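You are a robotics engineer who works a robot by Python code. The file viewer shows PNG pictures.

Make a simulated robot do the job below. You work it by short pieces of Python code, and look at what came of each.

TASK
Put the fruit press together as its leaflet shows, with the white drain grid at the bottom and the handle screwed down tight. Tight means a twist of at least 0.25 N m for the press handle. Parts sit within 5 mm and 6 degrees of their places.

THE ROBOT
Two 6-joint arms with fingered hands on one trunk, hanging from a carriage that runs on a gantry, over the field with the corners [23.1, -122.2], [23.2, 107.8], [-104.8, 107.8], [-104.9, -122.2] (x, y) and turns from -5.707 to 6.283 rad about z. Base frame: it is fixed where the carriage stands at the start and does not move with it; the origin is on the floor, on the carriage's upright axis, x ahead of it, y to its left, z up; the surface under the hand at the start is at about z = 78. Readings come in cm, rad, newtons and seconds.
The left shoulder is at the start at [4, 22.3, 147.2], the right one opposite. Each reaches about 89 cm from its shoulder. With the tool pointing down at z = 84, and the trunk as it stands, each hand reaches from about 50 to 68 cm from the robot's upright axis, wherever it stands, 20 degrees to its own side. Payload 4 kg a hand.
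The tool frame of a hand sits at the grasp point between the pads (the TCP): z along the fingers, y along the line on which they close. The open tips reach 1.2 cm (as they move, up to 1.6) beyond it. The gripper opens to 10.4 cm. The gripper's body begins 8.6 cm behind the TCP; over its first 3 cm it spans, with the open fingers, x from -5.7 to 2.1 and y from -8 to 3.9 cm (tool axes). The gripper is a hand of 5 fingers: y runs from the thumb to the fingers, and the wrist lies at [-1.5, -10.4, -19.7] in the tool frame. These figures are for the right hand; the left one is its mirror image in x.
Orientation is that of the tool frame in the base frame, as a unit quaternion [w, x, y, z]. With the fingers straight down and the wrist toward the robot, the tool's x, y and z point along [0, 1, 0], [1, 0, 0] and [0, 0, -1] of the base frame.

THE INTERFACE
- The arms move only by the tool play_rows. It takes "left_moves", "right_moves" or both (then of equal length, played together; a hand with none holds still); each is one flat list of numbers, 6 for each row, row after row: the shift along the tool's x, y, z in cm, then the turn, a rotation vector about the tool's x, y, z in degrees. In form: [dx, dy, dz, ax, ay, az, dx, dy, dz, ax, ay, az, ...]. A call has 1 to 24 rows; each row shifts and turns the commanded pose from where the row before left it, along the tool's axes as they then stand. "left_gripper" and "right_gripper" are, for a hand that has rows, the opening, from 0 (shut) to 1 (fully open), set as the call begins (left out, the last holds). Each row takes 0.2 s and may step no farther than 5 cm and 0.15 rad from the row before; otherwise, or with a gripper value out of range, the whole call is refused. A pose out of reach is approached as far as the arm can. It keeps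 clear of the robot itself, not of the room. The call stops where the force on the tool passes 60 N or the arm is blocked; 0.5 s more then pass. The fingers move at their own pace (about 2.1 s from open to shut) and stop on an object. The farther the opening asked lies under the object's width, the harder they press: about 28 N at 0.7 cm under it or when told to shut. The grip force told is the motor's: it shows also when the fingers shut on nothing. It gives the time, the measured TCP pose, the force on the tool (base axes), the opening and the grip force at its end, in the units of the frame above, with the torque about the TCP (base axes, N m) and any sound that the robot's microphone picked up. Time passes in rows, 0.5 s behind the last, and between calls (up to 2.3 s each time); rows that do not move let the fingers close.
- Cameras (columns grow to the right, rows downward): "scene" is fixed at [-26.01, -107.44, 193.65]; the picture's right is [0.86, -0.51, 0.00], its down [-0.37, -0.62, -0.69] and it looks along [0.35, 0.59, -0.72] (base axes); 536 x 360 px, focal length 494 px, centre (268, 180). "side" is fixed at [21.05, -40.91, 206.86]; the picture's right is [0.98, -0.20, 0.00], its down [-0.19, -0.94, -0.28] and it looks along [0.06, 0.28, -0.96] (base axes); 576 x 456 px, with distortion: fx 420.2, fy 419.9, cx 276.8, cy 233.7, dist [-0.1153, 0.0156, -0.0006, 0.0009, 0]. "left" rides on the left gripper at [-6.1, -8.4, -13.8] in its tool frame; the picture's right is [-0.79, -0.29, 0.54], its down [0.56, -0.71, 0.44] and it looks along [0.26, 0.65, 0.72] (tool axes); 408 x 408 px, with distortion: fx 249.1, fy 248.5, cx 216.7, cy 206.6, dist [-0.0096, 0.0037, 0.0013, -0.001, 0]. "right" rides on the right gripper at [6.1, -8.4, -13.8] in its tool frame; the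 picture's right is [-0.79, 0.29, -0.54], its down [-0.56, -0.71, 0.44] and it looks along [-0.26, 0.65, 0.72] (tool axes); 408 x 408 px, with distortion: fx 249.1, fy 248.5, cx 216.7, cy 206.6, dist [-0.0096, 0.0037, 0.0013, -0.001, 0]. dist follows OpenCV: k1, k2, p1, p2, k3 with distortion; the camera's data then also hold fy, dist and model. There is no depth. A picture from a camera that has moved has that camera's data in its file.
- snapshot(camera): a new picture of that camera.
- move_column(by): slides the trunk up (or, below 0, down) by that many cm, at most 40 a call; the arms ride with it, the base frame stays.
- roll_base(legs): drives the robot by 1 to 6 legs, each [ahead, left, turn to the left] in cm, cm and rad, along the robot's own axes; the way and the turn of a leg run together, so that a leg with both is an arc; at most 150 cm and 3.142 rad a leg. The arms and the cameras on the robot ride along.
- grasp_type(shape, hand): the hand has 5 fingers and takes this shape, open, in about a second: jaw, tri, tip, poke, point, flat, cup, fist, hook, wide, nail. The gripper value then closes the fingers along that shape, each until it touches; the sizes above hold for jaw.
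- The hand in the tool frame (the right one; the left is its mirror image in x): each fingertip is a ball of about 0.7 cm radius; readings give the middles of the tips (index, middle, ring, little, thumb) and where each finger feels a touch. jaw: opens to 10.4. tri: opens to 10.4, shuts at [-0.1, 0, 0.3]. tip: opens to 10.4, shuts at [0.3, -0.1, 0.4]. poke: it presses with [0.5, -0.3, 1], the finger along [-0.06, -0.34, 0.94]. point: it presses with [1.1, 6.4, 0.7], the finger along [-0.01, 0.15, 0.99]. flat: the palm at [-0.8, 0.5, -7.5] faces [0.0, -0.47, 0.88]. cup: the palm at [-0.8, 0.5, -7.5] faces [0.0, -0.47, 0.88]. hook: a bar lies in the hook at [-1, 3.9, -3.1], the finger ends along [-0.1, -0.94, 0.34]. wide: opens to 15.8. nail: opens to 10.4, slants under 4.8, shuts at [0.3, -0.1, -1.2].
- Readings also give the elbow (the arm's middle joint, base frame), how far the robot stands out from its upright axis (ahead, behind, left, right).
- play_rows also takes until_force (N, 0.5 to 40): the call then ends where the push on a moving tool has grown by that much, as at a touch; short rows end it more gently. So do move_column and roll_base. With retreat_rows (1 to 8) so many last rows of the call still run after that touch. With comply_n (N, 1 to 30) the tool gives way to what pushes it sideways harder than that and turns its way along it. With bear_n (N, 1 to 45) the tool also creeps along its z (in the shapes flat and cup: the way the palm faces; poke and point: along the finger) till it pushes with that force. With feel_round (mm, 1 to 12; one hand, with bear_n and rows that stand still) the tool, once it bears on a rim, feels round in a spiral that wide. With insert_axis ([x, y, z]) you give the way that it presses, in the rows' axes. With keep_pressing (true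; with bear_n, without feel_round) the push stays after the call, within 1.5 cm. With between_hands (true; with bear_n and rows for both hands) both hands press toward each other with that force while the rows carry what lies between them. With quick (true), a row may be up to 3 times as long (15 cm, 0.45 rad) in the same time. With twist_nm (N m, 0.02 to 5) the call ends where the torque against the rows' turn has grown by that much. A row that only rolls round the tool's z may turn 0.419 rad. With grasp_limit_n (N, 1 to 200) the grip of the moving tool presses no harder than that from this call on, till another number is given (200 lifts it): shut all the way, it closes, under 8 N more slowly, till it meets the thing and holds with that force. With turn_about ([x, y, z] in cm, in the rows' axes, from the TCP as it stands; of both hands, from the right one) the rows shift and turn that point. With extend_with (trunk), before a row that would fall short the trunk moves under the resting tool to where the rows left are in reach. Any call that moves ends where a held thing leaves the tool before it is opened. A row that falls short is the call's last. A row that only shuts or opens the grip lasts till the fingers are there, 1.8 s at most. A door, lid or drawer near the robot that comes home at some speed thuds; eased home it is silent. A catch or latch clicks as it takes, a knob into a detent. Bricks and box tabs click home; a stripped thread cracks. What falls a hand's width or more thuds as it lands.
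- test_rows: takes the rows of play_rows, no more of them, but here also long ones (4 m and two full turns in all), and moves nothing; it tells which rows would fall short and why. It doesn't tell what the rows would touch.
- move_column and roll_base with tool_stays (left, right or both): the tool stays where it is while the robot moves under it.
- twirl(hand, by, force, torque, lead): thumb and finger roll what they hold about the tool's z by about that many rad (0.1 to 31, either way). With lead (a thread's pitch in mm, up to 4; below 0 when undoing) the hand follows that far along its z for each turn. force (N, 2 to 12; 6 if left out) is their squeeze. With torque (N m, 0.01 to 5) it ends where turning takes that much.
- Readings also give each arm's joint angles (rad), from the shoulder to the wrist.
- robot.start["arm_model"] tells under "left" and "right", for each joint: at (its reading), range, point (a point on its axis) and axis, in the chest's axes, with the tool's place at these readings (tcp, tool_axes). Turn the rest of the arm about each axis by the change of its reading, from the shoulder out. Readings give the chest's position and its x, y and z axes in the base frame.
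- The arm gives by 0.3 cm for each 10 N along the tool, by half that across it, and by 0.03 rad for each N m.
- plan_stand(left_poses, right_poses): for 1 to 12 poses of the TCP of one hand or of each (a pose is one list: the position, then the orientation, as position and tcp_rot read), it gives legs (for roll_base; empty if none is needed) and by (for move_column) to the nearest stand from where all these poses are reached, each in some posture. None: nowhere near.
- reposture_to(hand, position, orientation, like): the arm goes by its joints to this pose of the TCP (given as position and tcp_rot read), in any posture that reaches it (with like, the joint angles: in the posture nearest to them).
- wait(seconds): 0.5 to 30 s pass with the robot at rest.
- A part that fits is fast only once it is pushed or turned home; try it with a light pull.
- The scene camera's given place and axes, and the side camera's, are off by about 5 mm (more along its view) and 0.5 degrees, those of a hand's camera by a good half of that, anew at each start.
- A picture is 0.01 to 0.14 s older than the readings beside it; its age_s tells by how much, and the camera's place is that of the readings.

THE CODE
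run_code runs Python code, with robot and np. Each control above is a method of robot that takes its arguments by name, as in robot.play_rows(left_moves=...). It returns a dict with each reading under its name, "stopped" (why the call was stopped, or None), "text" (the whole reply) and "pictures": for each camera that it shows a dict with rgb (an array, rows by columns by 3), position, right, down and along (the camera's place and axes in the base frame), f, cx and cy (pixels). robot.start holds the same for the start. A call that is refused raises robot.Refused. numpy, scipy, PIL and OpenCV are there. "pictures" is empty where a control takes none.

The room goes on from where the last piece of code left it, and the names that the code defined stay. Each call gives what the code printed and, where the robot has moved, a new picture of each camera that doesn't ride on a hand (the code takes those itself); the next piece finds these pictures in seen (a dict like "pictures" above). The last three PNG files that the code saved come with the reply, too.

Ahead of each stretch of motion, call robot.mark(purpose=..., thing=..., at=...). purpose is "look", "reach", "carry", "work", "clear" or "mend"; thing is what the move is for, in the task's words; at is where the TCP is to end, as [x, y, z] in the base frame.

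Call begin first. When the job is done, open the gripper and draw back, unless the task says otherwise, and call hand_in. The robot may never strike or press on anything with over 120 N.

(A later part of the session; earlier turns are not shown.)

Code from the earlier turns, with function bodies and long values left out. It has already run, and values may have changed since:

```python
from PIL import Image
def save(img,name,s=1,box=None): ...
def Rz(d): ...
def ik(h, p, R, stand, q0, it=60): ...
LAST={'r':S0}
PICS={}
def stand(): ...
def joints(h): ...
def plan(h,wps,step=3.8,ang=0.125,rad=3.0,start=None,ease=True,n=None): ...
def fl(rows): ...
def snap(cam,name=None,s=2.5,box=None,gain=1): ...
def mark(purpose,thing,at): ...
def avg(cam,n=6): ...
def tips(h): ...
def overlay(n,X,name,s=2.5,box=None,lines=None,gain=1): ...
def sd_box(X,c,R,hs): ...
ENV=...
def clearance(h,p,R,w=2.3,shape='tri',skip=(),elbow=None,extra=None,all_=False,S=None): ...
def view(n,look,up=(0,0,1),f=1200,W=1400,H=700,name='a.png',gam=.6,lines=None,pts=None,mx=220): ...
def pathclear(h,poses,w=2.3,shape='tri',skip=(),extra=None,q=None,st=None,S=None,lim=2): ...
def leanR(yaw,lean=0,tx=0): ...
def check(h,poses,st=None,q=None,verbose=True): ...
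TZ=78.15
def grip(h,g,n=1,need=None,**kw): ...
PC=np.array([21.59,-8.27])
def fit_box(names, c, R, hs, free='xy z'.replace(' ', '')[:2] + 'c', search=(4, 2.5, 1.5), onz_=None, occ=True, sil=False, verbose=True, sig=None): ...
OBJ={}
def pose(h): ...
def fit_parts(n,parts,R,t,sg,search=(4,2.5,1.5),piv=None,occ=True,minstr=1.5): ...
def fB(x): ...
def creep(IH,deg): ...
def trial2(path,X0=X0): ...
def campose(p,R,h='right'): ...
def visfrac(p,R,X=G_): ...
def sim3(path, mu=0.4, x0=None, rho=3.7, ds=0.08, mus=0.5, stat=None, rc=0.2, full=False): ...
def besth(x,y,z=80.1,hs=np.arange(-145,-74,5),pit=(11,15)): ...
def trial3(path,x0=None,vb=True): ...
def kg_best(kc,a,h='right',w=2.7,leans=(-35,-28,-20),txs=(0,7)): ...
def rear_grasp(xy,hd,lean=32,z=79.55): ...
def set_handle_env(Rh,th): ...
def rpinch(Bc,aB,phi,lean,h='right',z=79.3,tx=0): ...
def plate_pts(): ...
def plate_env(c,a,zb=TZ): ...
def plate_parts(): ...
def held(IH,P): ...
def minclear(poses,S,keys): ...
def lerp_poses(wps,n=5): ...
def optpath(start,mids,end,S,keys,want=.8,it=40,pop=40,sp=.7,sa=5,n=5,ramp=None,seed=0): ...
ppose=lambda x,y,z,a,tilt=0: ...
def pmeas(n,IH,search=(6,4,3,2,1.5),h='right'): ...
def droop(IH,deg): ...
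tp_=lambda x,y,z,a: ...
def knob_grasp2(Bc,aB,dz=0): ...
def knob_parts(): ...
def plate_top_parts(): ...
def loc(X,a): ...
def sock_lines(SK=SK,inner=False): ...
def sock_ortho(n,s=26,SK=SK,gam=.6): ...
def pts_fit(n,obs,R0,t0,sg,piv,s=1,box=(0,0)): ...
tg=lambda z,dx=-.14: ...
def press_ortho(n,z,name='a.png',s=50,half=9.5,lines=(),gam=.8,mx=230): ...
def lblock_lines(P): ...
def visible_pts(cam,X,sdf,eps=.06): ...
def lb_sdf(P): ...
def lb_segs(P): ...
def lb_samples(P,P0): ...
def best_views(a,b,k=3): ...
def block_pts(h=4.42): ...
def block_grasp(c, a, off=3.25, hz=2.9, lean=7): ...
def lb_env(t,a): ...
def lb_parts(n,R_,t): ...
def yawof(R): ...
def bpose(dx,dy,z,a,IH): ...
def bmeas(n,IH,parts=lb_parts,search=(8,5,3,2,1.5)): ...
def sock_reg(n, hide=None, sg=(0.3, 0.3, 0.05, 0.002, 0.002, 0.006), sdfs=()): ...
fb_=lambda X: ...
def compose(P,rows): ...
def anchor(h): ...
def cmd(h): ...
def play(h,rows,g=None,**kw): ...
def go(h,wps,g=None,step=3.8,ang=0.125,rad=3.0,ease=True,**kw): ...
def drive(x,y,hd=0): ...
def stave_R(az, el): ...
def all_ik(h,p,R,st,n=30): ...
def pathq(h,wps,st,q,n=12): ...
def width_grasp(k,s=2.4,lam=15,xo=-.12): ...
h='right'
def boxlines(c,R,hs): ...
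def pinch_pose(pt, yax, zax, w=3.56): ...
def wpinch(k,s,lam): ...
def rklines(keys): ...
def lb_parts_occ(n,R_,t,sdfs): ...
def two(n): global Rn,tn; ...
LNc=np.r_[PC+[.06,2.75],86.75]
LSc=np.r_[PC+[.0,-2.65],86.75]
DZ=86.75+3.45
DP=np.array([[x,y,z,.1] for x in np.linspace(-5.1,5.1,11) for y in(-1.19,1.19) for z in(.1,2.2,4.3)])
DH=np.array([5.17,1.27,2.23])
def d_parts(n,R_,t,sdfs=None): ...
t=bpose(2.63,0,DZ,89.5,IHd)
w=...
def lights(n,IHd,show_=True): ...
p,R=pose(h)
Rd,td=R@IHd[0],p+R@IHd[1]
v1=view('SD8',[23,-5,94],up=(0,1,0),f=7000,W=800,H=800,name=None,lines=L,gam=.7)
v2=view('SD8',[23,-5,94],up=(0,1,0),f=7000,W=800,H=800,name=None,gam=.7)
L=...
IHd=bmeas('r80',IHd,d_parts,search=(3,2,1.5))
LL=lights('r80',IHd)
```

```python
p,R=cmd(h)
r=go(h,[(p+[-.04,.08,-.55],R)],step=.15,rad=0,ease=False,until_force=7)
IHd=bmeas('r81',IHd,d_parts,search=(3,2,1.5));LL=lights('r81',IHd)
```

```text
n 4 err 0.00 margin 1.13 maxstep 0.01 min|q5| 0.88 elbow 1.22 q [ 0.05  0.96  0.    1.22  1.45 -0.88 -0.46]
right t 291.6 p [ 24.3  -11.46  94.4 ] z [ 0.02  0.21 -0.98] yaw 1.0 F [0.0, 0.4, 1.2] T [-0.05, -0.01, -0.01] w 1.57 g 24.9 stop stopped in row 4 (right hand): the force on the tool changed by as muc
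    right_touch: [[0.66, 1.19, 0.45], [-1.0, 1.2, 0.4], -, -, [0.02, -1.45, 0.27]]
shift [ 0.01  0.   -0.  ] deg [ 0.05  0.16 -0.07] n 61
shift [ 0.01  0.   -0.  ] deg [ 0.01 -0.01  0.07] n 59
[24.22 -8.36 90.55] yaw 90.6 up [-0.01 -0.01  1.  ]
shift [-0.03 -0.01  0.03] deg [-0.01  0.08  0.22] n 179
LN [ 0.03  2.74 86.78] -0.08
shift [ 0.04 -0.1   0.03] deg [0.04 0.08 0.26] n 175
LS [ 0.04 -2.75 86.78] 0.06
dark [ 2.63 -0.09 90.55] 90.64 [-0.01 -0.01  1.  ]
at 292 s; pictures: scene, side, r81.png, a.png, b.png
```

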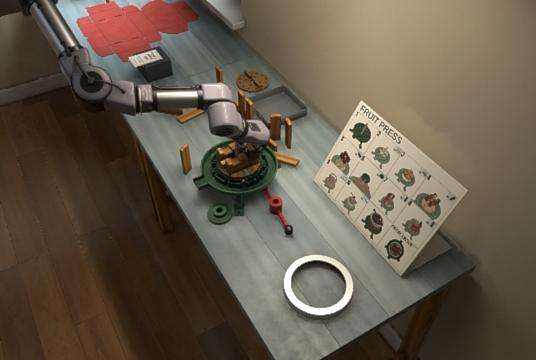

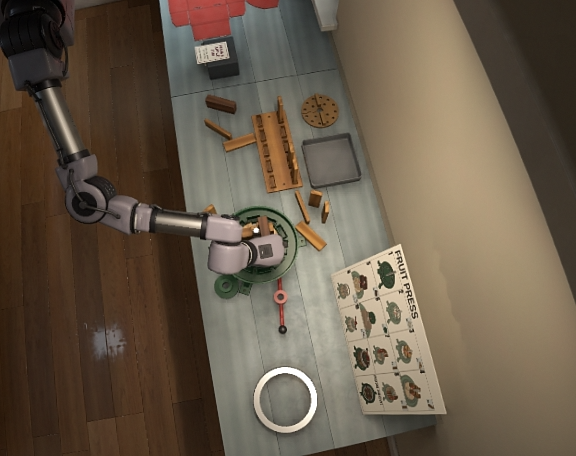

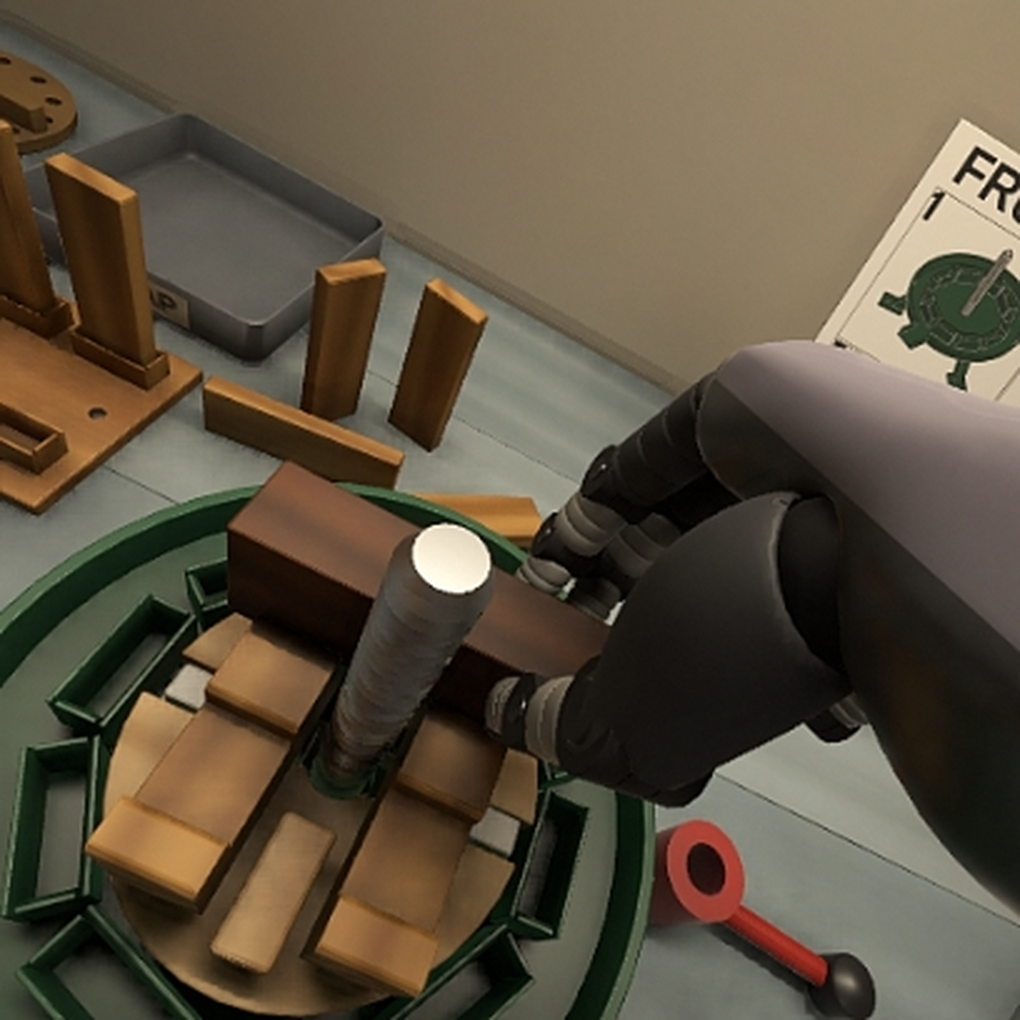

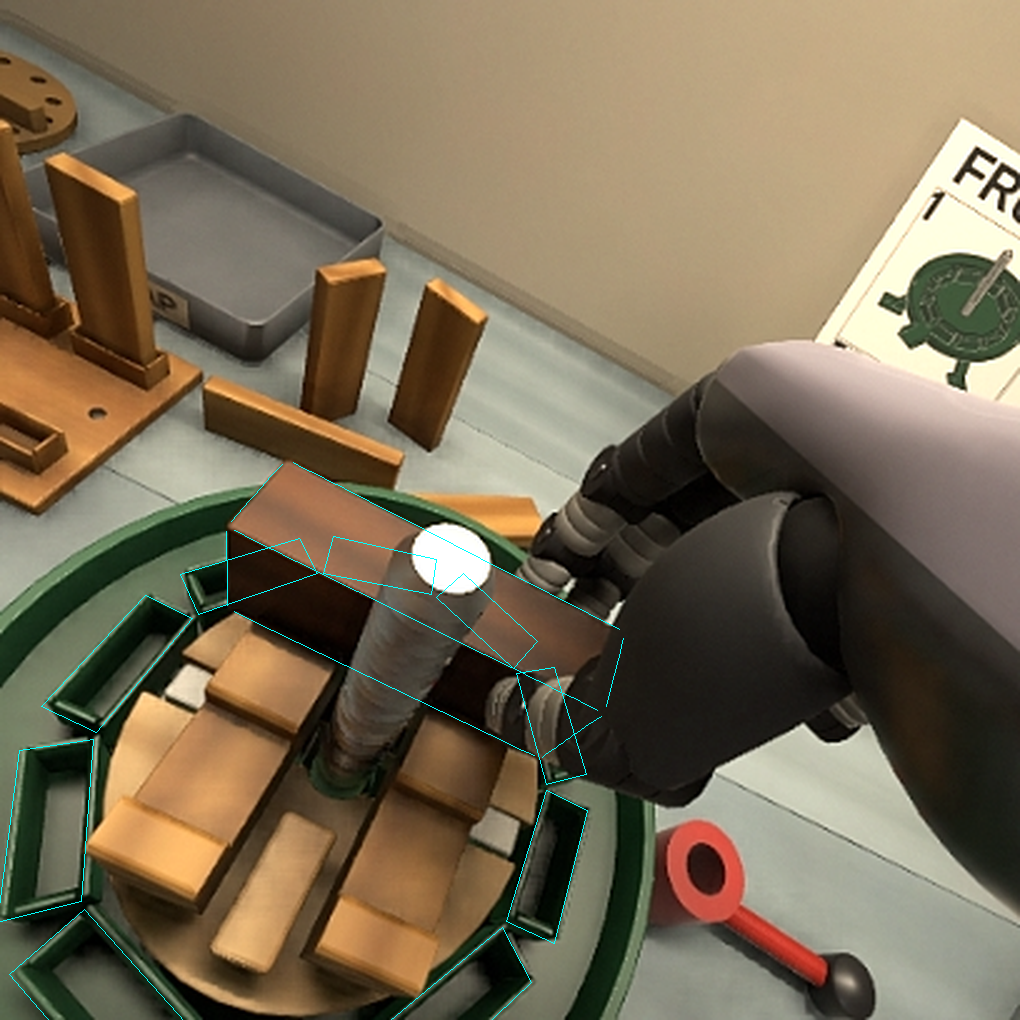

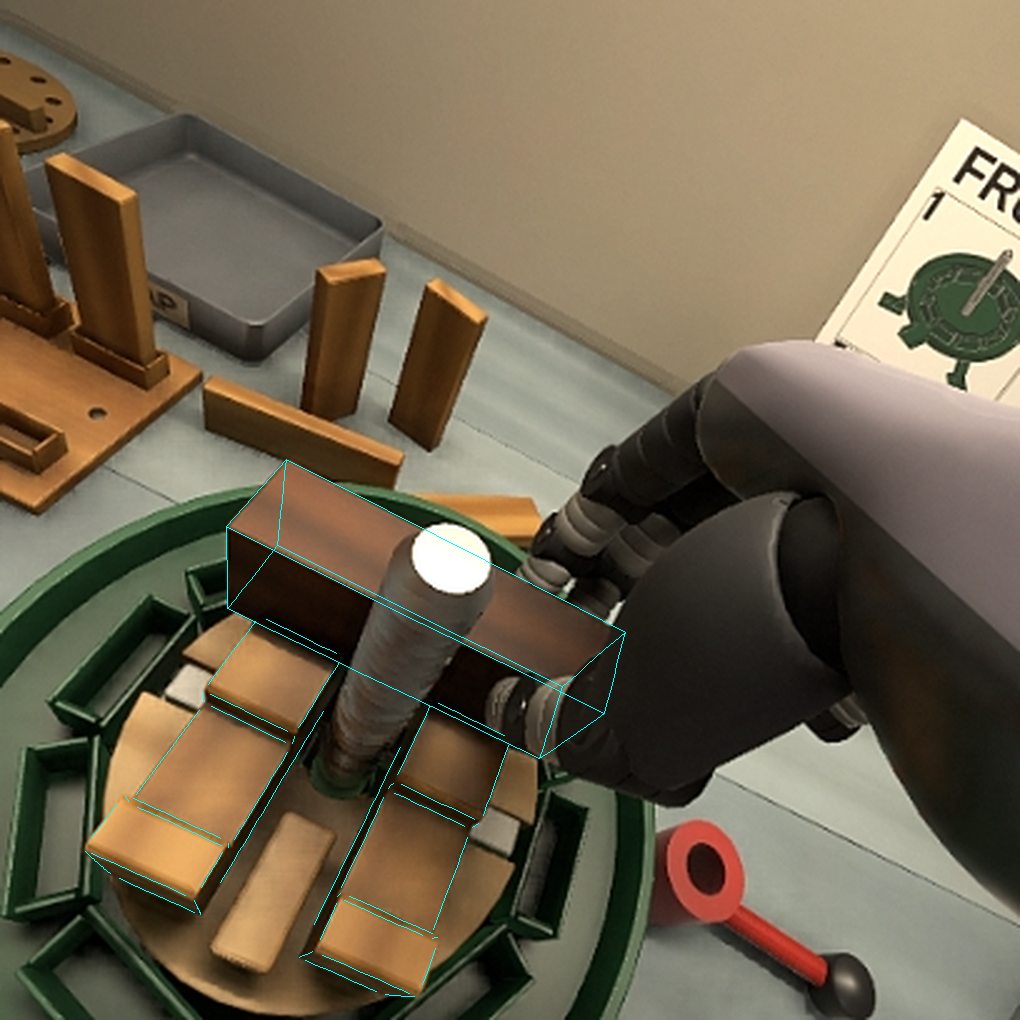

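```python
DZ=90.5
ENV['DE']=lambda X:sd_box(X,np.r_[PC+[2.63,-.05],DZ+2.21],Rz(90.3),DH)
c2=np.r_[OBJ['D2'][0][:2],TZ];a2=151.4
def bgrasp(c,a,off,hz,lean,tx=0):
    R=leanR(a-90,lean,tx);return np.array(c,float)+Rz(a)@[-off,0,hz]-R@[0,-.08,.38],R
for off,hz,lean,tx in[(3.2,3.55,10,0),(3.2,3.55,10,6),(3.2,3.55,10,-6),(3.2,3.55,10,10),(3.2,3.55,10,-10)]:
    g=bgrasp(c2,a2,off,hz,lean,tx);I_=(g[1].T@Rz(a2),g[1].T@(c2-g[0]));t2=bpose(-2.57,0,DZ,90,I_)
    print(off,hz,lean,tx,g[1][:,2],'W',clearance(h,*t2,w=2.,all_=1.5),clearance(h,*t2,w=3.1,all_=1.5))
g=bgrasp(c2,a2,3.2,3.55,10);pre=(g[0]-g[1][:,2]*5,g[1])
p,R=cmd(h)
w=[(p-R[:,2]*3.5+[.1,0,0],R),(p+[.3,-1.,8.5],R),(np.array([25.,3,102.5]),leanR(10,10)),(pre[0]+[0,-3,5],leanR(55,10)),pre,g]
rows,poses=plan(h,w,start=cmd(h),rad=2);check(h,poses);wc=pathclear(h,poses,w=4.2,lim=2.5)
q=joints(h)
for P_ in poses: q,e,m,el=ik(h,*P_,stand(),q);print(np.round(q,2),end=' ')
print(robot.test_rows(right_moves=fl(rows[:24]))['text'] if len(rows)<=24 else len(rows))
```

```text
3.2 3.55 10 0 [-0.15  0.08 -0.98] W {'spindle': (0.82, 1), 'DE': (0.58, 5)} {'spindle': (0.83, 0), 'DE': (0.06, 5)}
3.2 3.55 10 6 [-0.2  -0.01 -0.98] W {'spindle': (0.78, 1), 'DE': (0.39, 5)} {'spindle': (0.79, 0), 'DE': (-0.16, 5)}
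3.2 3.55 10 -6 [-0.1   0.17 -0.98] W {'spindle': (0.87, 1), 'DE': (0.82, 5)} {'spindle': (0.88, 0), 'DE': (0.37, 5)}
3.2 3.55 10 10 [-0.23 -0.07 -0.97] W {'spindle': (0.75, 1), 'DE': (0.3, 5)} {'spindle': (0.77, 0), 'DE': (-0.24, 5)}
3.2 3.55 10 -10 [-0.07  0.23 -0.97] W {'spindle': (0.91, 1), 'DE': (1.01, 5)} {'spindle': (0.91, 0), 'DE': (0.6, 5)}
n 21 err 0.01 margin 0.13 maxstep 0.14 min|q5| 0.76 elbow 1.27 q [ 0.08 -0.26  0.    1.48  0.39 -1.39 -1.07]
clear {'spindle': (1.8, 'sph16', 'row0'), 'DE': (0.96, 'sph16', 'row0'), 'D2': (0.62, 'sph16', 'row20')}
[ 0.02  1.03  0.    1.27  1.49 -0.87 -0.41] [-0.03  1.13  0.    1.35  1.56 -0.86 -0.34] [-0.11  1.22  0.    1.47  1.59 -0.81 -0.24] [-0.18  1.24  0.    1.61  1.51 -0.76 -0.12] [-0.21  1.21  0.    1.72  1.39 -0.76 -0.02] [-0.2   1.15  0.    1.82  1.26 -0.82  0.06] [-0.17  1.05  0.    1.89  1.15 -0.91  0.08] [-0.14  0.94  0.    1.93  1.09 -1.    0.02] [-0.1   0.81  0.    1.97  1.02 -1.11 -0.04] [-0.07  0.68  0.    1.99  0.96 -1.21 -0.12] [-0.05  0.54  0.    2.01  0.89 -1.31 -0.21] [-0.02  0.4   0.    2.01  0.81 -1.4  -0.3 ] [-0.    0.26  0.    2.    0.73 -1.48 -0.41] [ 0.02  0.13  0.    1.98  0.65 -1.54 -0.51] [ 0.03  0.    0.    1.95  0.56 -1.59 -0.62] [ 0.04 -0.12  0.    1.9   0.47 -1.62 -0.73] [ 0.06 -0.22  0.    1.84  0.39 -1.63 -0.84] [ 0.07 -0.27  0.    1.72  0.37 -1.57 -0.94] [ 0.08 -0.27  0.    1.59  0.37 -1.49 -1.02] [ 0.08 -0.26  0.    1.51  0.38 -1.42 -1.05] [ 0.08 -0.26  0.    1.48  0.39 -1.39 -1.07] right hand would fall short: row 17, 18, 19 (row 17: the arm would meet the robot's body; short by 1.1 cm and 0.017 rad; another posture of the arm reaches the last pose; with extend_with the robot looks for a place from which the rows are in reach)
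right fingertips at the last pose, as now bent (base frame): [[21.1, 45.8, 81.4], [22.6, 45.0, 81.2], [24.1, 41.8, 87.7], [25.4, 40.8, 87.9], [20.0, 42.4, 81.5]]
at 292 s; pictures: scene, side
```

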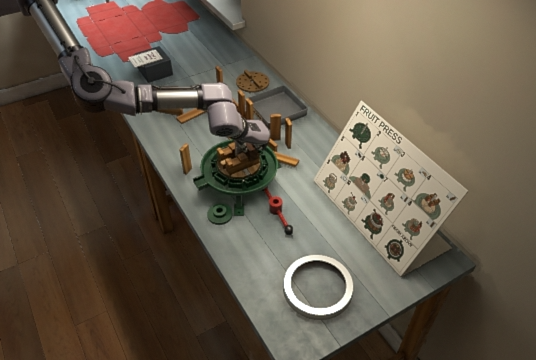

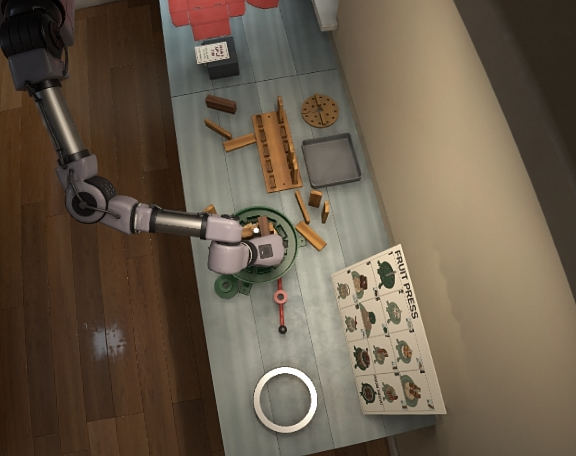

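```python
for tx,lean in[(-8,10),(-12,10),(-10,14)]:
    g=bgrasp(c2,a2,3.2,3.5,lean,tx);pre=(g[0]-g[1][:,2]*5,g[1])
    w=[(p-R[:,2]*3.5+[.1,0,0],R),(p+[.3,-1.,8.5],R),(np.array([25.,3,102.5]),leanR(10,10)),(pre[0]+[0,-4,3],leanR(55,lean,tx)),pre,g]
    rows,poses=plan(h,w,start=cmd(h),rad=2);check(h,poses);wc=pathclear(h,poses,w=4.2,lim=2.5)
    print(tx,lean,robot.test_rows(right_moves=fl(rows[:24]))['text'][:200] if len(rows)<=24 else len(rows))
    I_=(g[1].T@Rz(a2),g[1].T@(c2-g[0]));t2=bpose(-2.57,0,DZ,90,I_)
    print(pathq(h,[pre,(np.array([20,10,101]),leanR(20,lean,tx)),bpose(-3.5,0,98.5,90,I_),t2],stand(),check(h,poses,verbose=False)[2]))
```

```text
n 21 err 0.01 margin 0.21 maxstep 0.13 min|q5| 0.76 elbow 1.27 q [ 0.04 -0.19  0.    1.51  0.59 -1.32 -1.11]
clear {'spindle': (1.79, 'sph16', 'row0'), 'DE': (0.93, 'sph16', 'row0'), 'D2': (0.61, 'sph16', 'row20'), 'table': (2.3, 'sph16', 'row20')}
-8 10 every row is in reach
right fingertips at the last pose, as now bent (base frame): [[21.1, 45.7, 81.6], [22.6, 44.9, 81.4], [23.7, 41.0, 87.6], [24.9, 39.9, 87.7], [20.0, 42.4, 81.2]]
(['e0.0 m0.27 q1 -0.13 q3 1.76 q5 0.42 dj0.25 elz107', 'e4.5 m0.31 q1 1.36 q3 1.27 q5 0.09 dj0.99 elz135', 'e2.8 m0.39 q1 1.05 q3 1.06 q5 0.35 dj0.30 elz124'], array([-0.32,  1.05,  0.  ,  1.06, -0.9 ,  0.6 ,  1.98]))
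n 21 err 0.01 margin 0.24 maxstep 0.13 min|q5| 0.76 elbow 1.27 q [ 0.02 -0.16  0.    1.52  0.69 -1.29 -1.14]
clear {'spindle': (1.79, 'sph16', 'row0'), 'DE': (0.92, 'sph16', 'row0'), 'D2': (0.58, 'sph16', 'row20'), 'table': (2.11, 'sph16', 'row20')}
-12 10 every row is in reach
right fingertips at the last pose, as now bent (base frame): [[21.1, 45.7, 81.8], [22.6, 44.9, 81.6], [23.4, 40.6, 87.5], [24.6, 39.4, 87.6], [19.9, 42.4, 81.1]]
(['e0.0 m0.32 q1 -0.08 q3 1.77 q5 0.27 dj0.30 elz107', 'e5.1 m0.30 q1 1.38 q3 1.36 q5 0.08 dj0.86 elz133', 'e2.7 m0.31 q1 1.03 q3 1.09 q5 0.29 dj0.41 elz124'], array([-0.37,  1.03,  0.  ,  1.09, -0.74,  0.54,  1.83]))
n 21 err 0.01 margin 0.25 maxstep 0.13 min|q5| 0.76 elbow 1.27 q [ 0.06 -0.15  0.    1.47  0.68 -1.34 -1.08]
clear {'spindle': (1.79, 'sph16', 'row0'), 'DE': (0.92, 'sph16', 'row0'), 'D2': (0.59, 'sph16', 'row20'), 'table': (2.21, 'sph16', 'row20')}
-10 14 every row is in reach
right fingertips at the last pose, as now bent (base frame): [[21.1, 45.8, 81.8], [22.6, 44.9, 81.4], [23.9, 40.6, 87.3], [25.2, 39.5, 87.3], [20.0, 42.4, 81.2]]
(['e0.0 m0.33 q1 -0.07 q3 1.72 q5 0.31 dj0.26 elz107', 'e3.7 m0.30 q1 1.38 q3 1.32 q5 0.04 dj0.69 elz133', 'e2.0 m0.30 q1 1.02 q3 1.00 q5 0.39 dj0.26 elz123'], array([-0.29,  1.02,  0.  ,  1.  , -0.82,  0.66,  1.91]))
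at 292 s; pictures: scene, side
```

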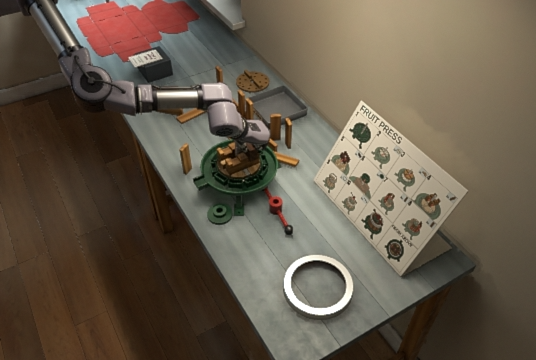

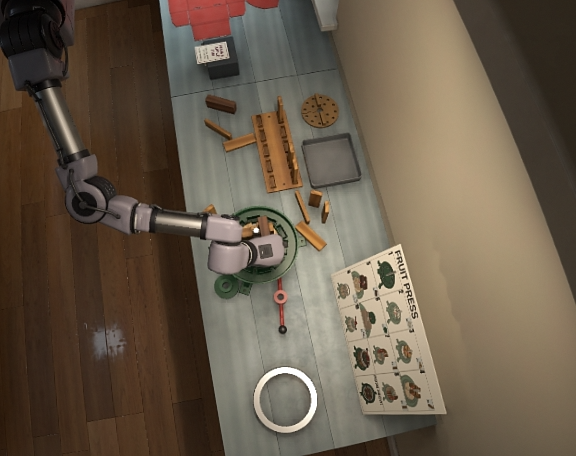

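```python
tx,lean=-9,11
g=bgrasp(c2,a2,3.2,3.5,lean,tx);pre=(g[0]-g[1][:,2]*5,g[1])
p,R=cmd(h)
w=[(p-R[:,2]*3.5+[.1,0,0],R),(p+[.3,-1.,8.5],R),(np.array([25.,3,102.5]),leanR(10,10)),(pre[0]+[0,-4,3],leanR(55,lean,tx)),pre]
rows,poses=plan(h,w,start=cmd(h),rad=2)
mark('clear','dark block',w[1][0])
grip(h,.33,1);print(LAST['r']['right_width'])
snap('right','r82')
play(h,rows[:3])
mark('reach','dark block',g[0])
play(h,rows[3:],.42)
snap('right','r83')
c,R_,hs=fit_box(['r83'],np.r_[c2[:2],TZ+2.21],Rz(a2),DH,free='xyclwh',onz_=TZ,search=(4,3,2,1.5),occ=False,sig=[.3,.3,.03,.05,.03,.05])
overlay('r83',None,'a.png',2.5,None,boxlines(c,R_,hs),1.5)
```

```text
right t 292.9 p [ 24.19 -11.47  94.36] z [ 0.02  0.21 -0.98] yaw 1.0 F [0.2, -0.5, 0.2] T [0.0, 0.01, -0.01] w 3.64 g 0.0 stop 
   meas-cmd [-0.11 -0.01 -0.04] [ 0.03 -0.08 -0.07]
3.64
right t 294.0 p [ 24.44 -10.99 102.46] z [ 0.01  0.21 -0.98] yaw 1.4 F [-0.2, -0.4, 0.0] T [-0.04, 0.01, -0.01] w 3.63 g 0.1 stop 
   meas-cmd [-0.18  0.11 -0.33] [-0.07 -0.01 -0.41]
right t 297.7 p [21.25 42.85 86.79] z [-0.09  0.23 -0.97] yaw 59.5 F [-0.3, -0.1, 0.0] T [-0.01, -0.04, 0.02] w 4.25 g 0.1 stop 
   meas-cmd [-0.23  0.04  0.05] [0.17 0.15 0.03]
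c [18.06 45.33 80.37] yaw 150.8 size [10.4   2.56  4.43] n 110 med 0.12
at 298 s; pictures: scene, side, r82.png, r83.png, a.png
```

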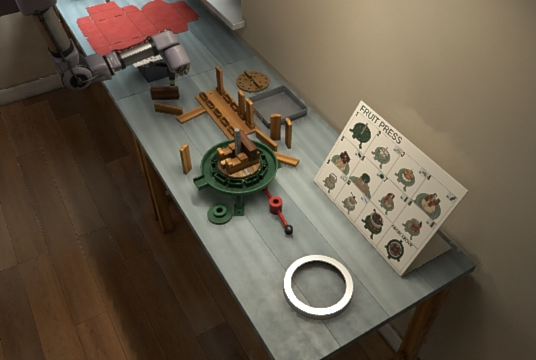

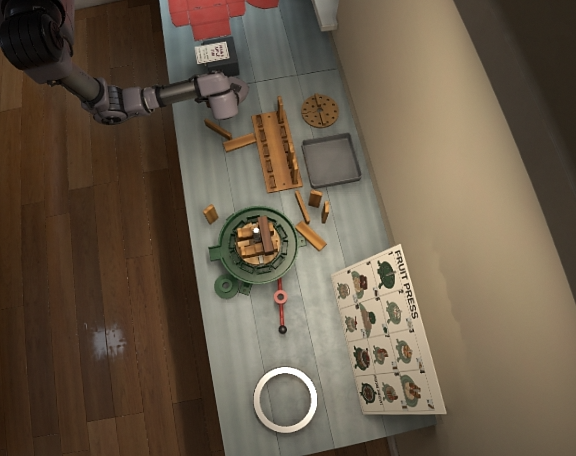

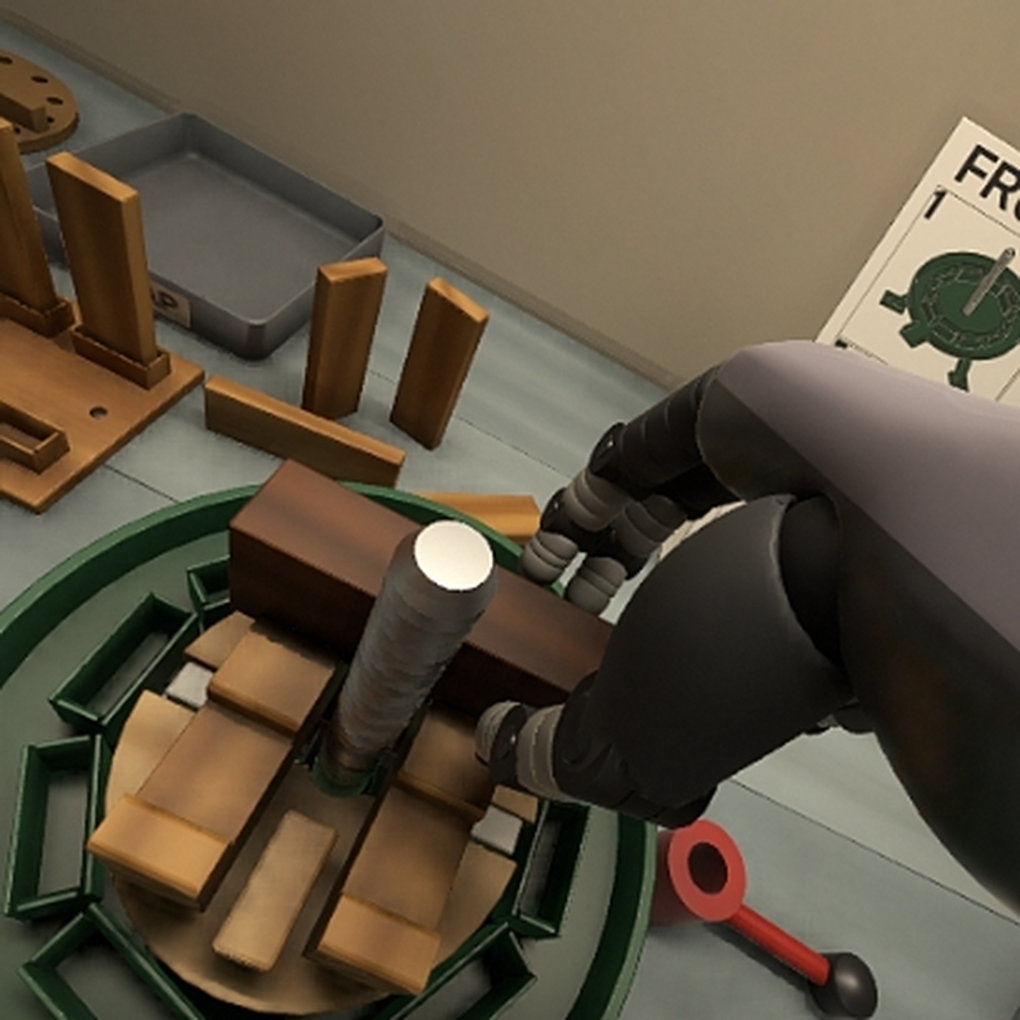

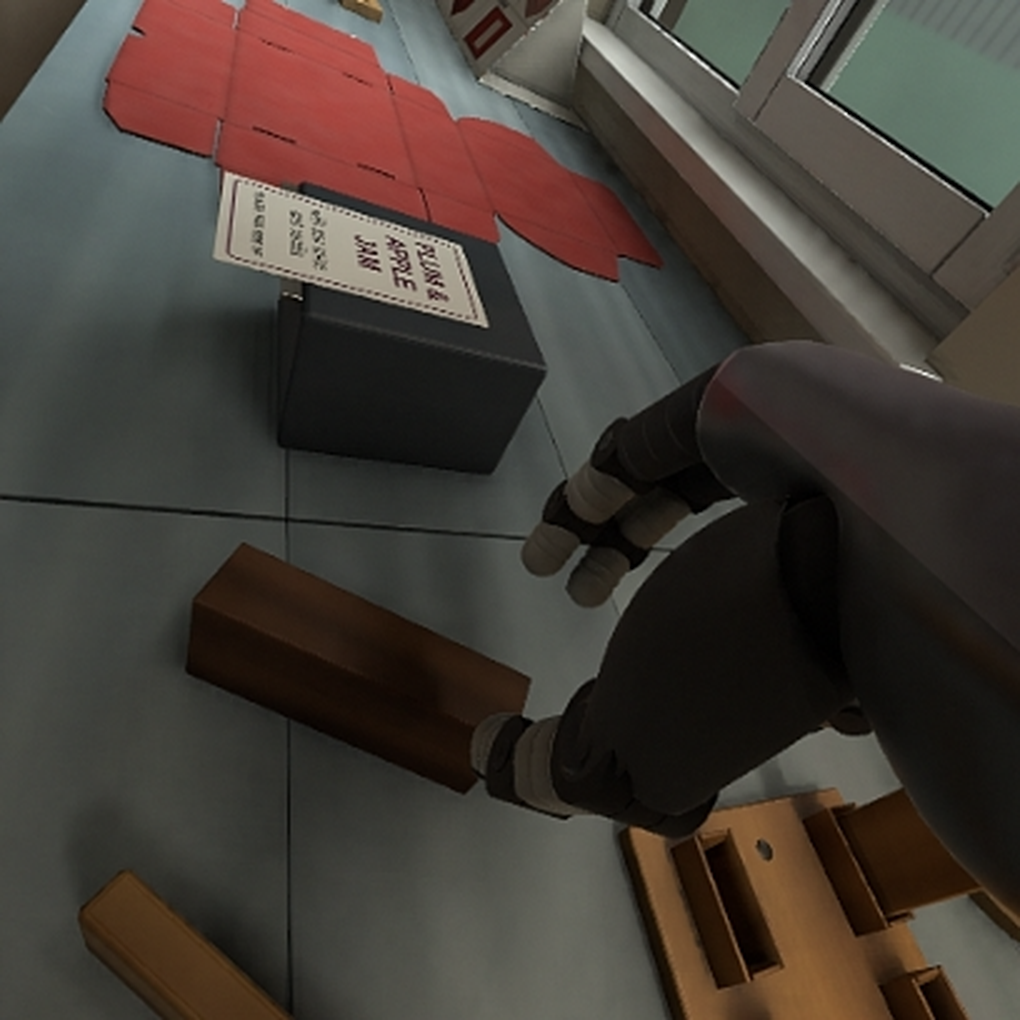

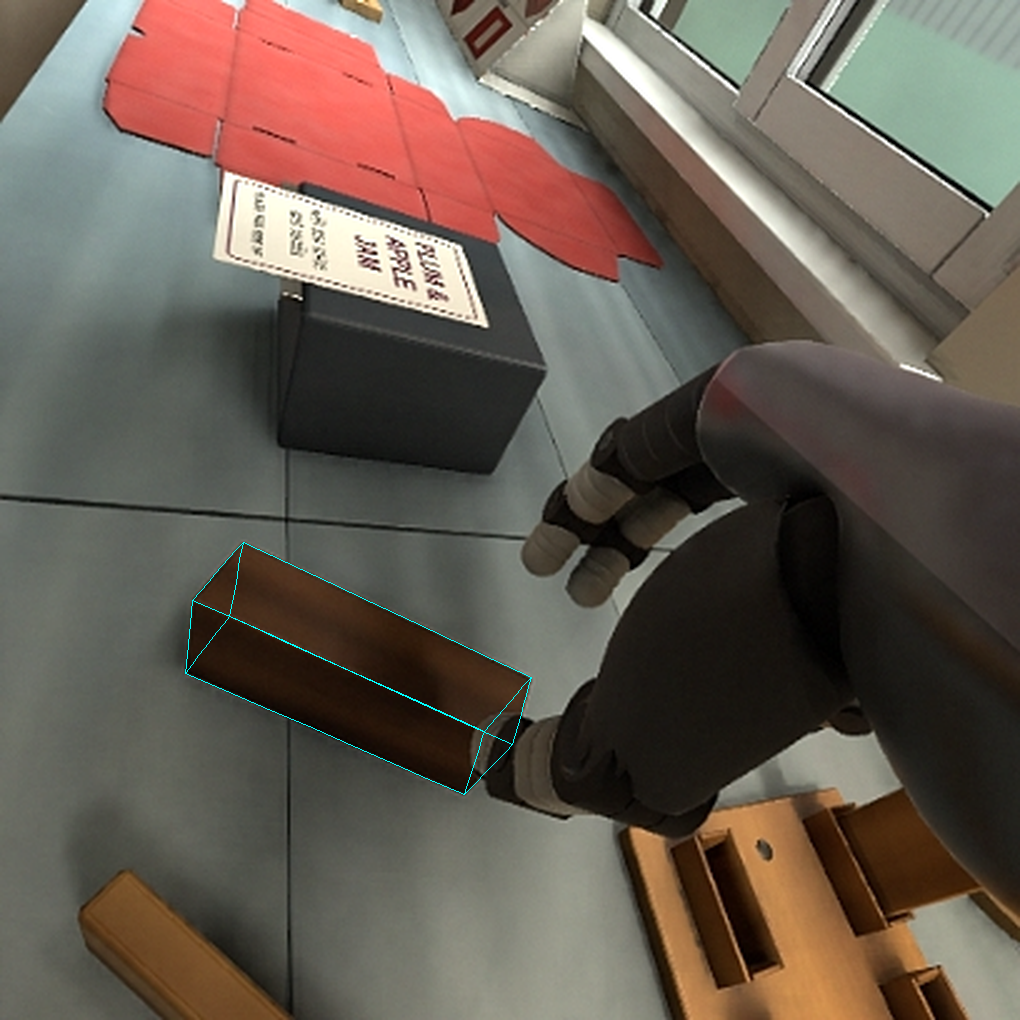

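```python
c2=np.r_[c[:2],TZ];a2=yawof(R_)
g=bgrasp(c2,a2,3.15,3.4,lean,tx)
go(h,[g],step=1.6)
r=grip(h,0,3,need=10,grasp_limit_n=25)
print((tips(h)[[0,1,4]]-c2)@Rz(a2))
p,R=pose(h);IHd=(R.T@Rz(a2),R.T@(c2-p));ENV.pop('D2',None)
IHd=bmeas('r84',IHd,d_parts,search=(4,3,2,1.5))
# stands for the west block and the washer
t=bpose(-2.57,0,DZ,90,IHd);hi=bpose(-3.5,0,99,90,IHd);wg=(np.array([9.9,-17.8,80.3]),leanR(-51,18));wp=(np.r_[PC,103],leanR(-51,18))
for st in[(-30,25),(-34,25),(-30,18),(-36,18),(-34,32),(-38,25)]:
    st=(*st,141.1,-.55);q=ik(h,*hi,st,np.array([-.1,.8,0,1.5,.8,-.8,0]))[0];print(st,np.round(q,2),pathq(h,[hi,t,hi,(wg[0]+[0,0,10],wg[1]),wg,(wg[0]+[0,0,20],wg[1]),wp],st,q)[0])
```

```text
n 5 err 0.00 margin 0.23 maxstep 0.05 min|q5| 1.31 elbow 1.51 q [ 0.03 -0.17  0.    1.51  0.62 -1.31 -1.1 ]
right t 299.1 p [20.9  43.63 81.81] z [-0.09  0.23 -0.97] yaw 58.9 F [0.0, 0.5, 1.2] T [0.01, 0.02, 0.01] w 4.25 g 0.0 stop 
   meas-cmd [ 0.01 -0.14 -0.12] [ 0.08  0.27 -0.1 ]
right t 301.0 p [20.88 43.62 81.85] z [-0.09  0.23 -0.97] yaw 59.0 F [-0.4, -0.7, 1.0] T [0.0, 0.02, 0.04] w 1.89 g 25.3 stop 
    right_touch: [[0.7, 1.22, 0.33], [-1.02, 1.17, 0.31], -, -, [0.01, -1.34, 0.25]]
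   meas-cmd [-0.   -0.12 -0.05] [ 0.01  0.19 -0.04]
[[-2.65 -1.56  3.67]
 [-4.22 -1.54  3.37]
 [-3.19  1.99  3.05]]
shift [ 0.07 -0.2  -0.09] deg [ 0.81 -1.09 -1.25] n 122
shift [ 0.01 -0.04  0.01] deg [0.39 0.29 0.12] n 120
[18.23 45.23 78.06] yaw 149.7 up [-0.01 -0.02  1.  ]
(-30, 25, 141.1, -0.55) [-0.09  0.61  0.    2.06  0.59 -1.09  0.35] ['e0.0 m0.47 q1 0.45 q3 1.83 q5 0.95 dj0.02 elz110', 'e0.0 m0.45 q1 0.46 q3 1.85 q5 0.96 dj0.02 elz110', 'e0.0 m0.45 q1 0.41 q3 1.87 q5 0.95 dj0.08 elz110', 'e0.0 m0.67 q1 0.29 q3 1.49 q5 0.65 dj0.04 elz108', 'e0.0 m0.35 q1 0.31 q3 1.56 q5 0.71 dj0.07 elz109', 'e0.0 m0.35 q1 0.05 q3 1.93 q5 1.26 dj0.07 elz107']
(-34, 25, 141.1, -0.55) [ 0.07  0.51  0.    1.93  0.58 -1.16  0.25] ['e0.0 m0.60 q1 0.39 q3 1.70 q5 0.98 dj0.02 elz110', 'e0.0 m0.58 q1 0.40 q3 1.72 q5 1.00 dj0.02 elz110', 'e0.0 m0.58 q1 0.37 q3 1.78 q5 0.98 dj0.08 elz109', 'e0.0 m0.67 q1 0.26 q3 1.40 q5 0.67 dj0.04 elz108', 'e0.0 m0.45 q1 0.28 q3 1.47 q5 0.72 dj0.07 elz108', 'e0.0 m0.44 q1 0.04 q3 1.79 q5 1.30 dj0.06 elz108']
(-30, 18, 141.1, -0.55) [-0.02  0.29  0.    2.12  0.37 -1.28  0.23] ['e0.0 m0.41 q1 0.21 q3 1.89 q5 1.05 dj0.02 elz107', 'e0.0 m0.39 q1 0.22 q3 1.91 q5 1.07 dj0.02 elz107', 'e0.0 m0.39 q1 0.16 q3 1.92 q5 1.02 dj0.09 elz108', 'e0.0 m0.52 q1 0.11 q3 1.55 q5 0.70 dj0.04 elz107', 'e0.0 m0.30 q1 0.12 q3 1.62 q5 0.76 dj0.07 elz107', 'e0.0 m0.19 q1 -0.21 q3 1.91 q5 1.37 dj0.05 elz107']
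(-36, 18, 141.1, -0.55) [ 0.16  0.22  0.    1.93  0.35 -1.29  0.16] ['e0.0 m0.57 q1 0.17 q3 1.69 q5 1.05 dj0.02 elz108', 'e0.0 m0.58 q1 0.18 q3 1.72 q5 1.07 dj0.02 elz108', 'e0.0 m0.53 q1 0.13 q3 1.77 q5 1.04 dj0.09 elz107', 'e0.0 m0.50 q1 0.10 q3 1.39 q5 0.72 dj0.04 elz107', 'e0.0 m0.46 q1 0.10 q3 1.47 q5 0.77 dj0.07 elz107', 'e0.0 m0.23 q1 -0.17 q3 1.70 q5 1.35 dj0.04 elz107']
(-34, 32, 141.1, -0.55) [ 0.04  0.73  0.    1.82  0.8  -1.01  0.22] ['e0.0 m0.71 q1 0.57 q3 1.59 q5 0.90 dj0.02 elz112', 'e0.0 m0.69 q1 0.58 q3 1.61 q5 0.91 dj0.02 elz113', 'e0.0 m0.68 q1 0.57 q3 1.68 q5 0.87 dj0.09 elz112', 'e0.0 m0.81 q1 0.41 q3 1.29 q5 0.59 dj0.04 elz109', 'e0.0 m0.55 q1 0.43 q3 1.37 q5 0.64 dj0.08 elz110', 'e0.0 m0.55 q1 0.26 q3 1.76 q5 1.12 dj0.06 elz109']
(-38, 25, 141.1, -0.55) [ 0.21  0.43  0.    1.79  0.55 -1.19  0.16] ['e0.0 m0.74 q1 0.34 q3 1.56 q5 0.99 dj0.02 elz110', 'e0.0 m0.72 q1 0.35 q3 1.58 q5 1.00 dj0.02 elz110', 'e0.0 m0.71 q1 0.32 q3 1.67 q5 0.99 dj0.08 elz108', 'e0.0 m0.64 q1 0.24 q3 1.28 q5 0.67 dj0.04 elz108', 'e0.0 m0.57 q1 0.25 q3 1.35 q5 0.72 dj0.08 elz108', 'e0.0 m0.43 q1 0.03 q3 1.63 q5 1.31 dj0.04 elz108']
at 301 s; pictures: scene, side, r84.png, a.png
```

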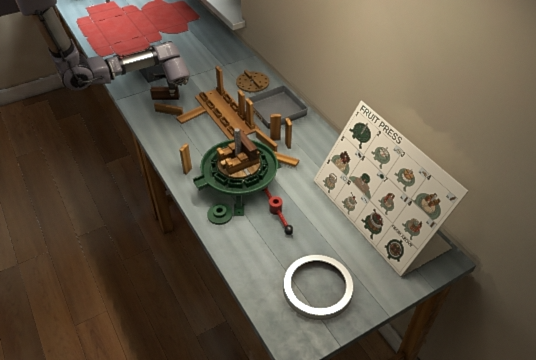

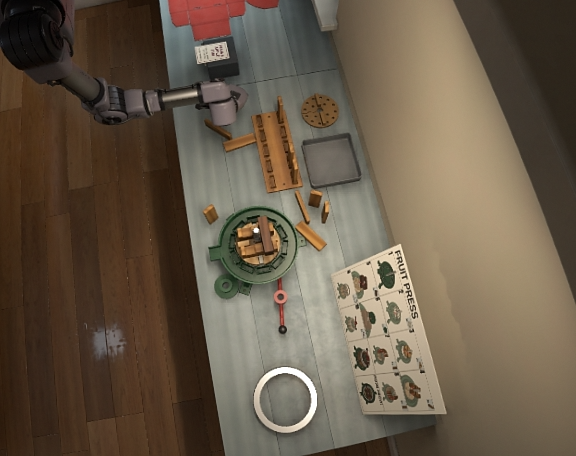

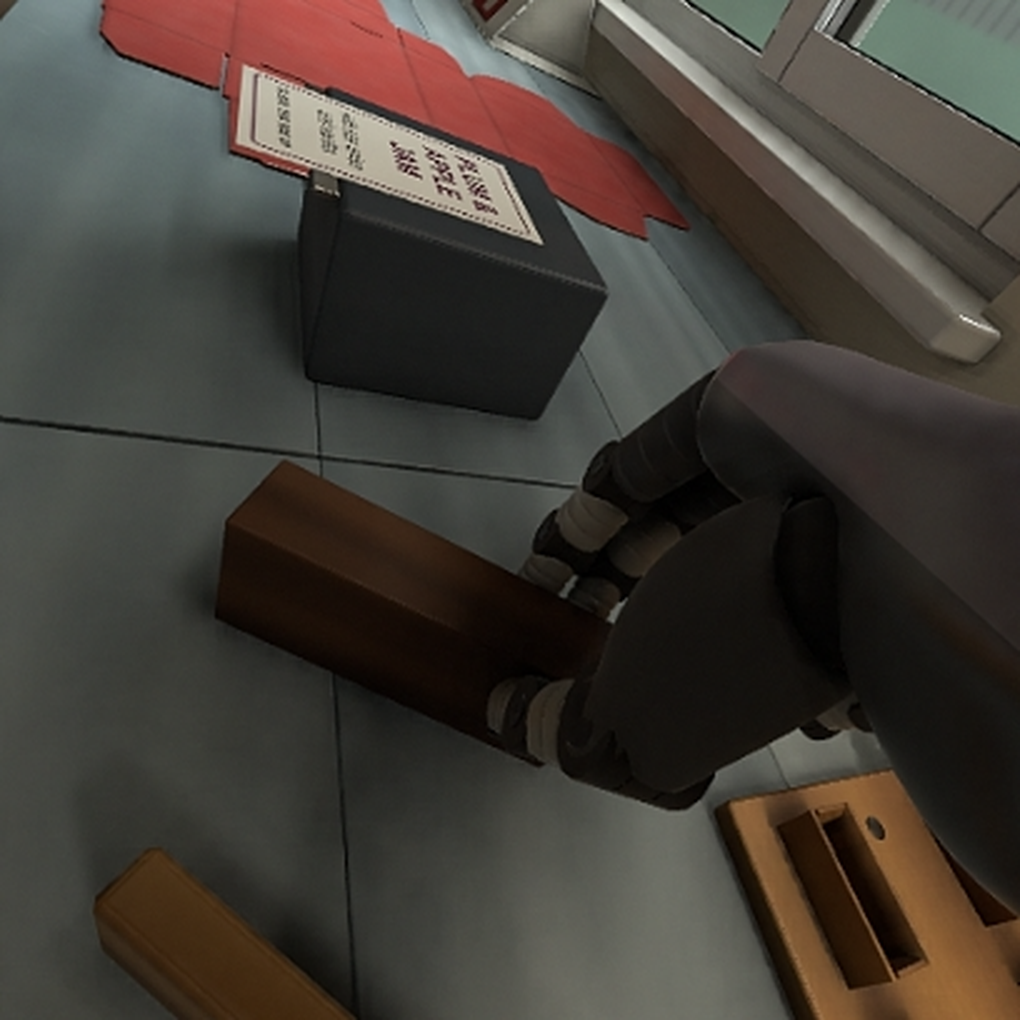

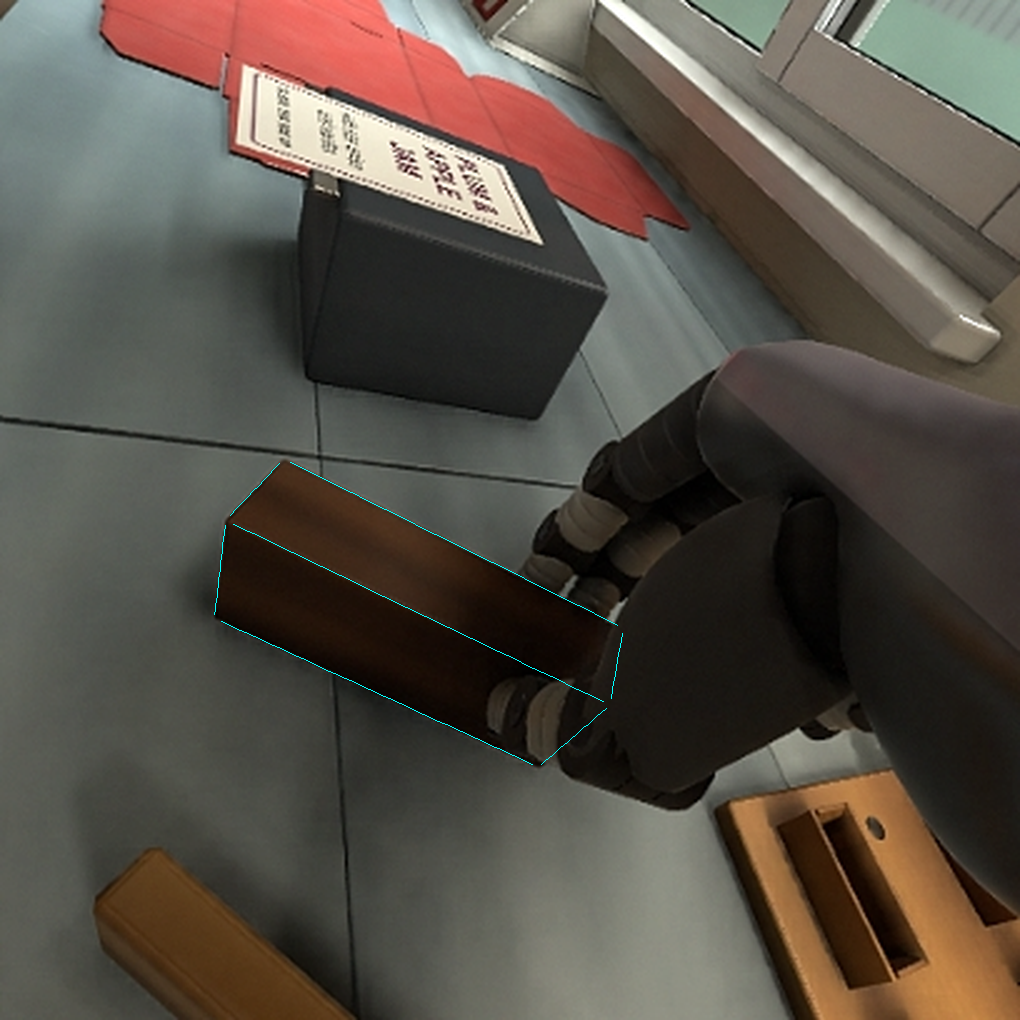

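```python
p,R=cmd(h);st0=stand();st1=(-34,32,141.1,-.55)
Rm=bpose(0,0,0,105,IHd)[1]
w1=[(p+[0,-.5,5],R),(np.array([27.,22,99]),Rm)]
rows,poses=plan(h,w1,start=cmd(h));e,m,q=check(h,poses);pathclear(h,poses,w=2.2,extra=held(IHd,DP),lim=3)
print(robot.test_rows(right_moves=fl(rows))['text'][:120])
s0=(w1[-1][0]+np.r_[np.array(st1[:2])-st0[:2],0],Rm)
print('drive',pathclear(h,lerp_poses([w1[-1],s0],8),w=2.2,extra=held(IHd,DP),lim=4,q=q))
w2=[bpose(-7.5,-1,95,92,IHd),bpose(-3.3,-.8,94.3,90,IHd),bpose(-2.62,-.1,91.95,90,IHd)]
rows,poses=plan(h,w2,start=s0,rad=2,step=3);check(h,poses,st1,q);pathclear(h,poses,w=2.2,extra=held(IHd,DP),lim=3,q=q,st=st1)
```

```text
n 10 err 0.00 margin 0.22 maxstep 0.14 min|q5| 1.20 elbow 1.58 q [-0.05  0.34  0.    2.04  0.61 -1.2  -0.04]
clear {'table': (1.8, 'sph100', 'row0')}
every row is in reach
right fingertips at the last pose, as now bent (base frame): [[28.4, 23.2, 98.9], [28.8, 21.6, 98.
clear {}
drive {}
n 9 err 0.01 margin 0.48 maxstep 0.12 min|q5| 0.86 elbow 1.63 q [ 0.08  0.59  0.    1.63  0.76 -0.92  0.04]
clear {'spindle': (0.43, 'sph67', 'row8'), 'LN': (0.78, 'sph94', 'row8'), 'LS': (0.79, 'sph58', 'row8'), 'DE': (1.33, 'sph4', 'row8')}
at 301 s; pictures: scene, side
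```

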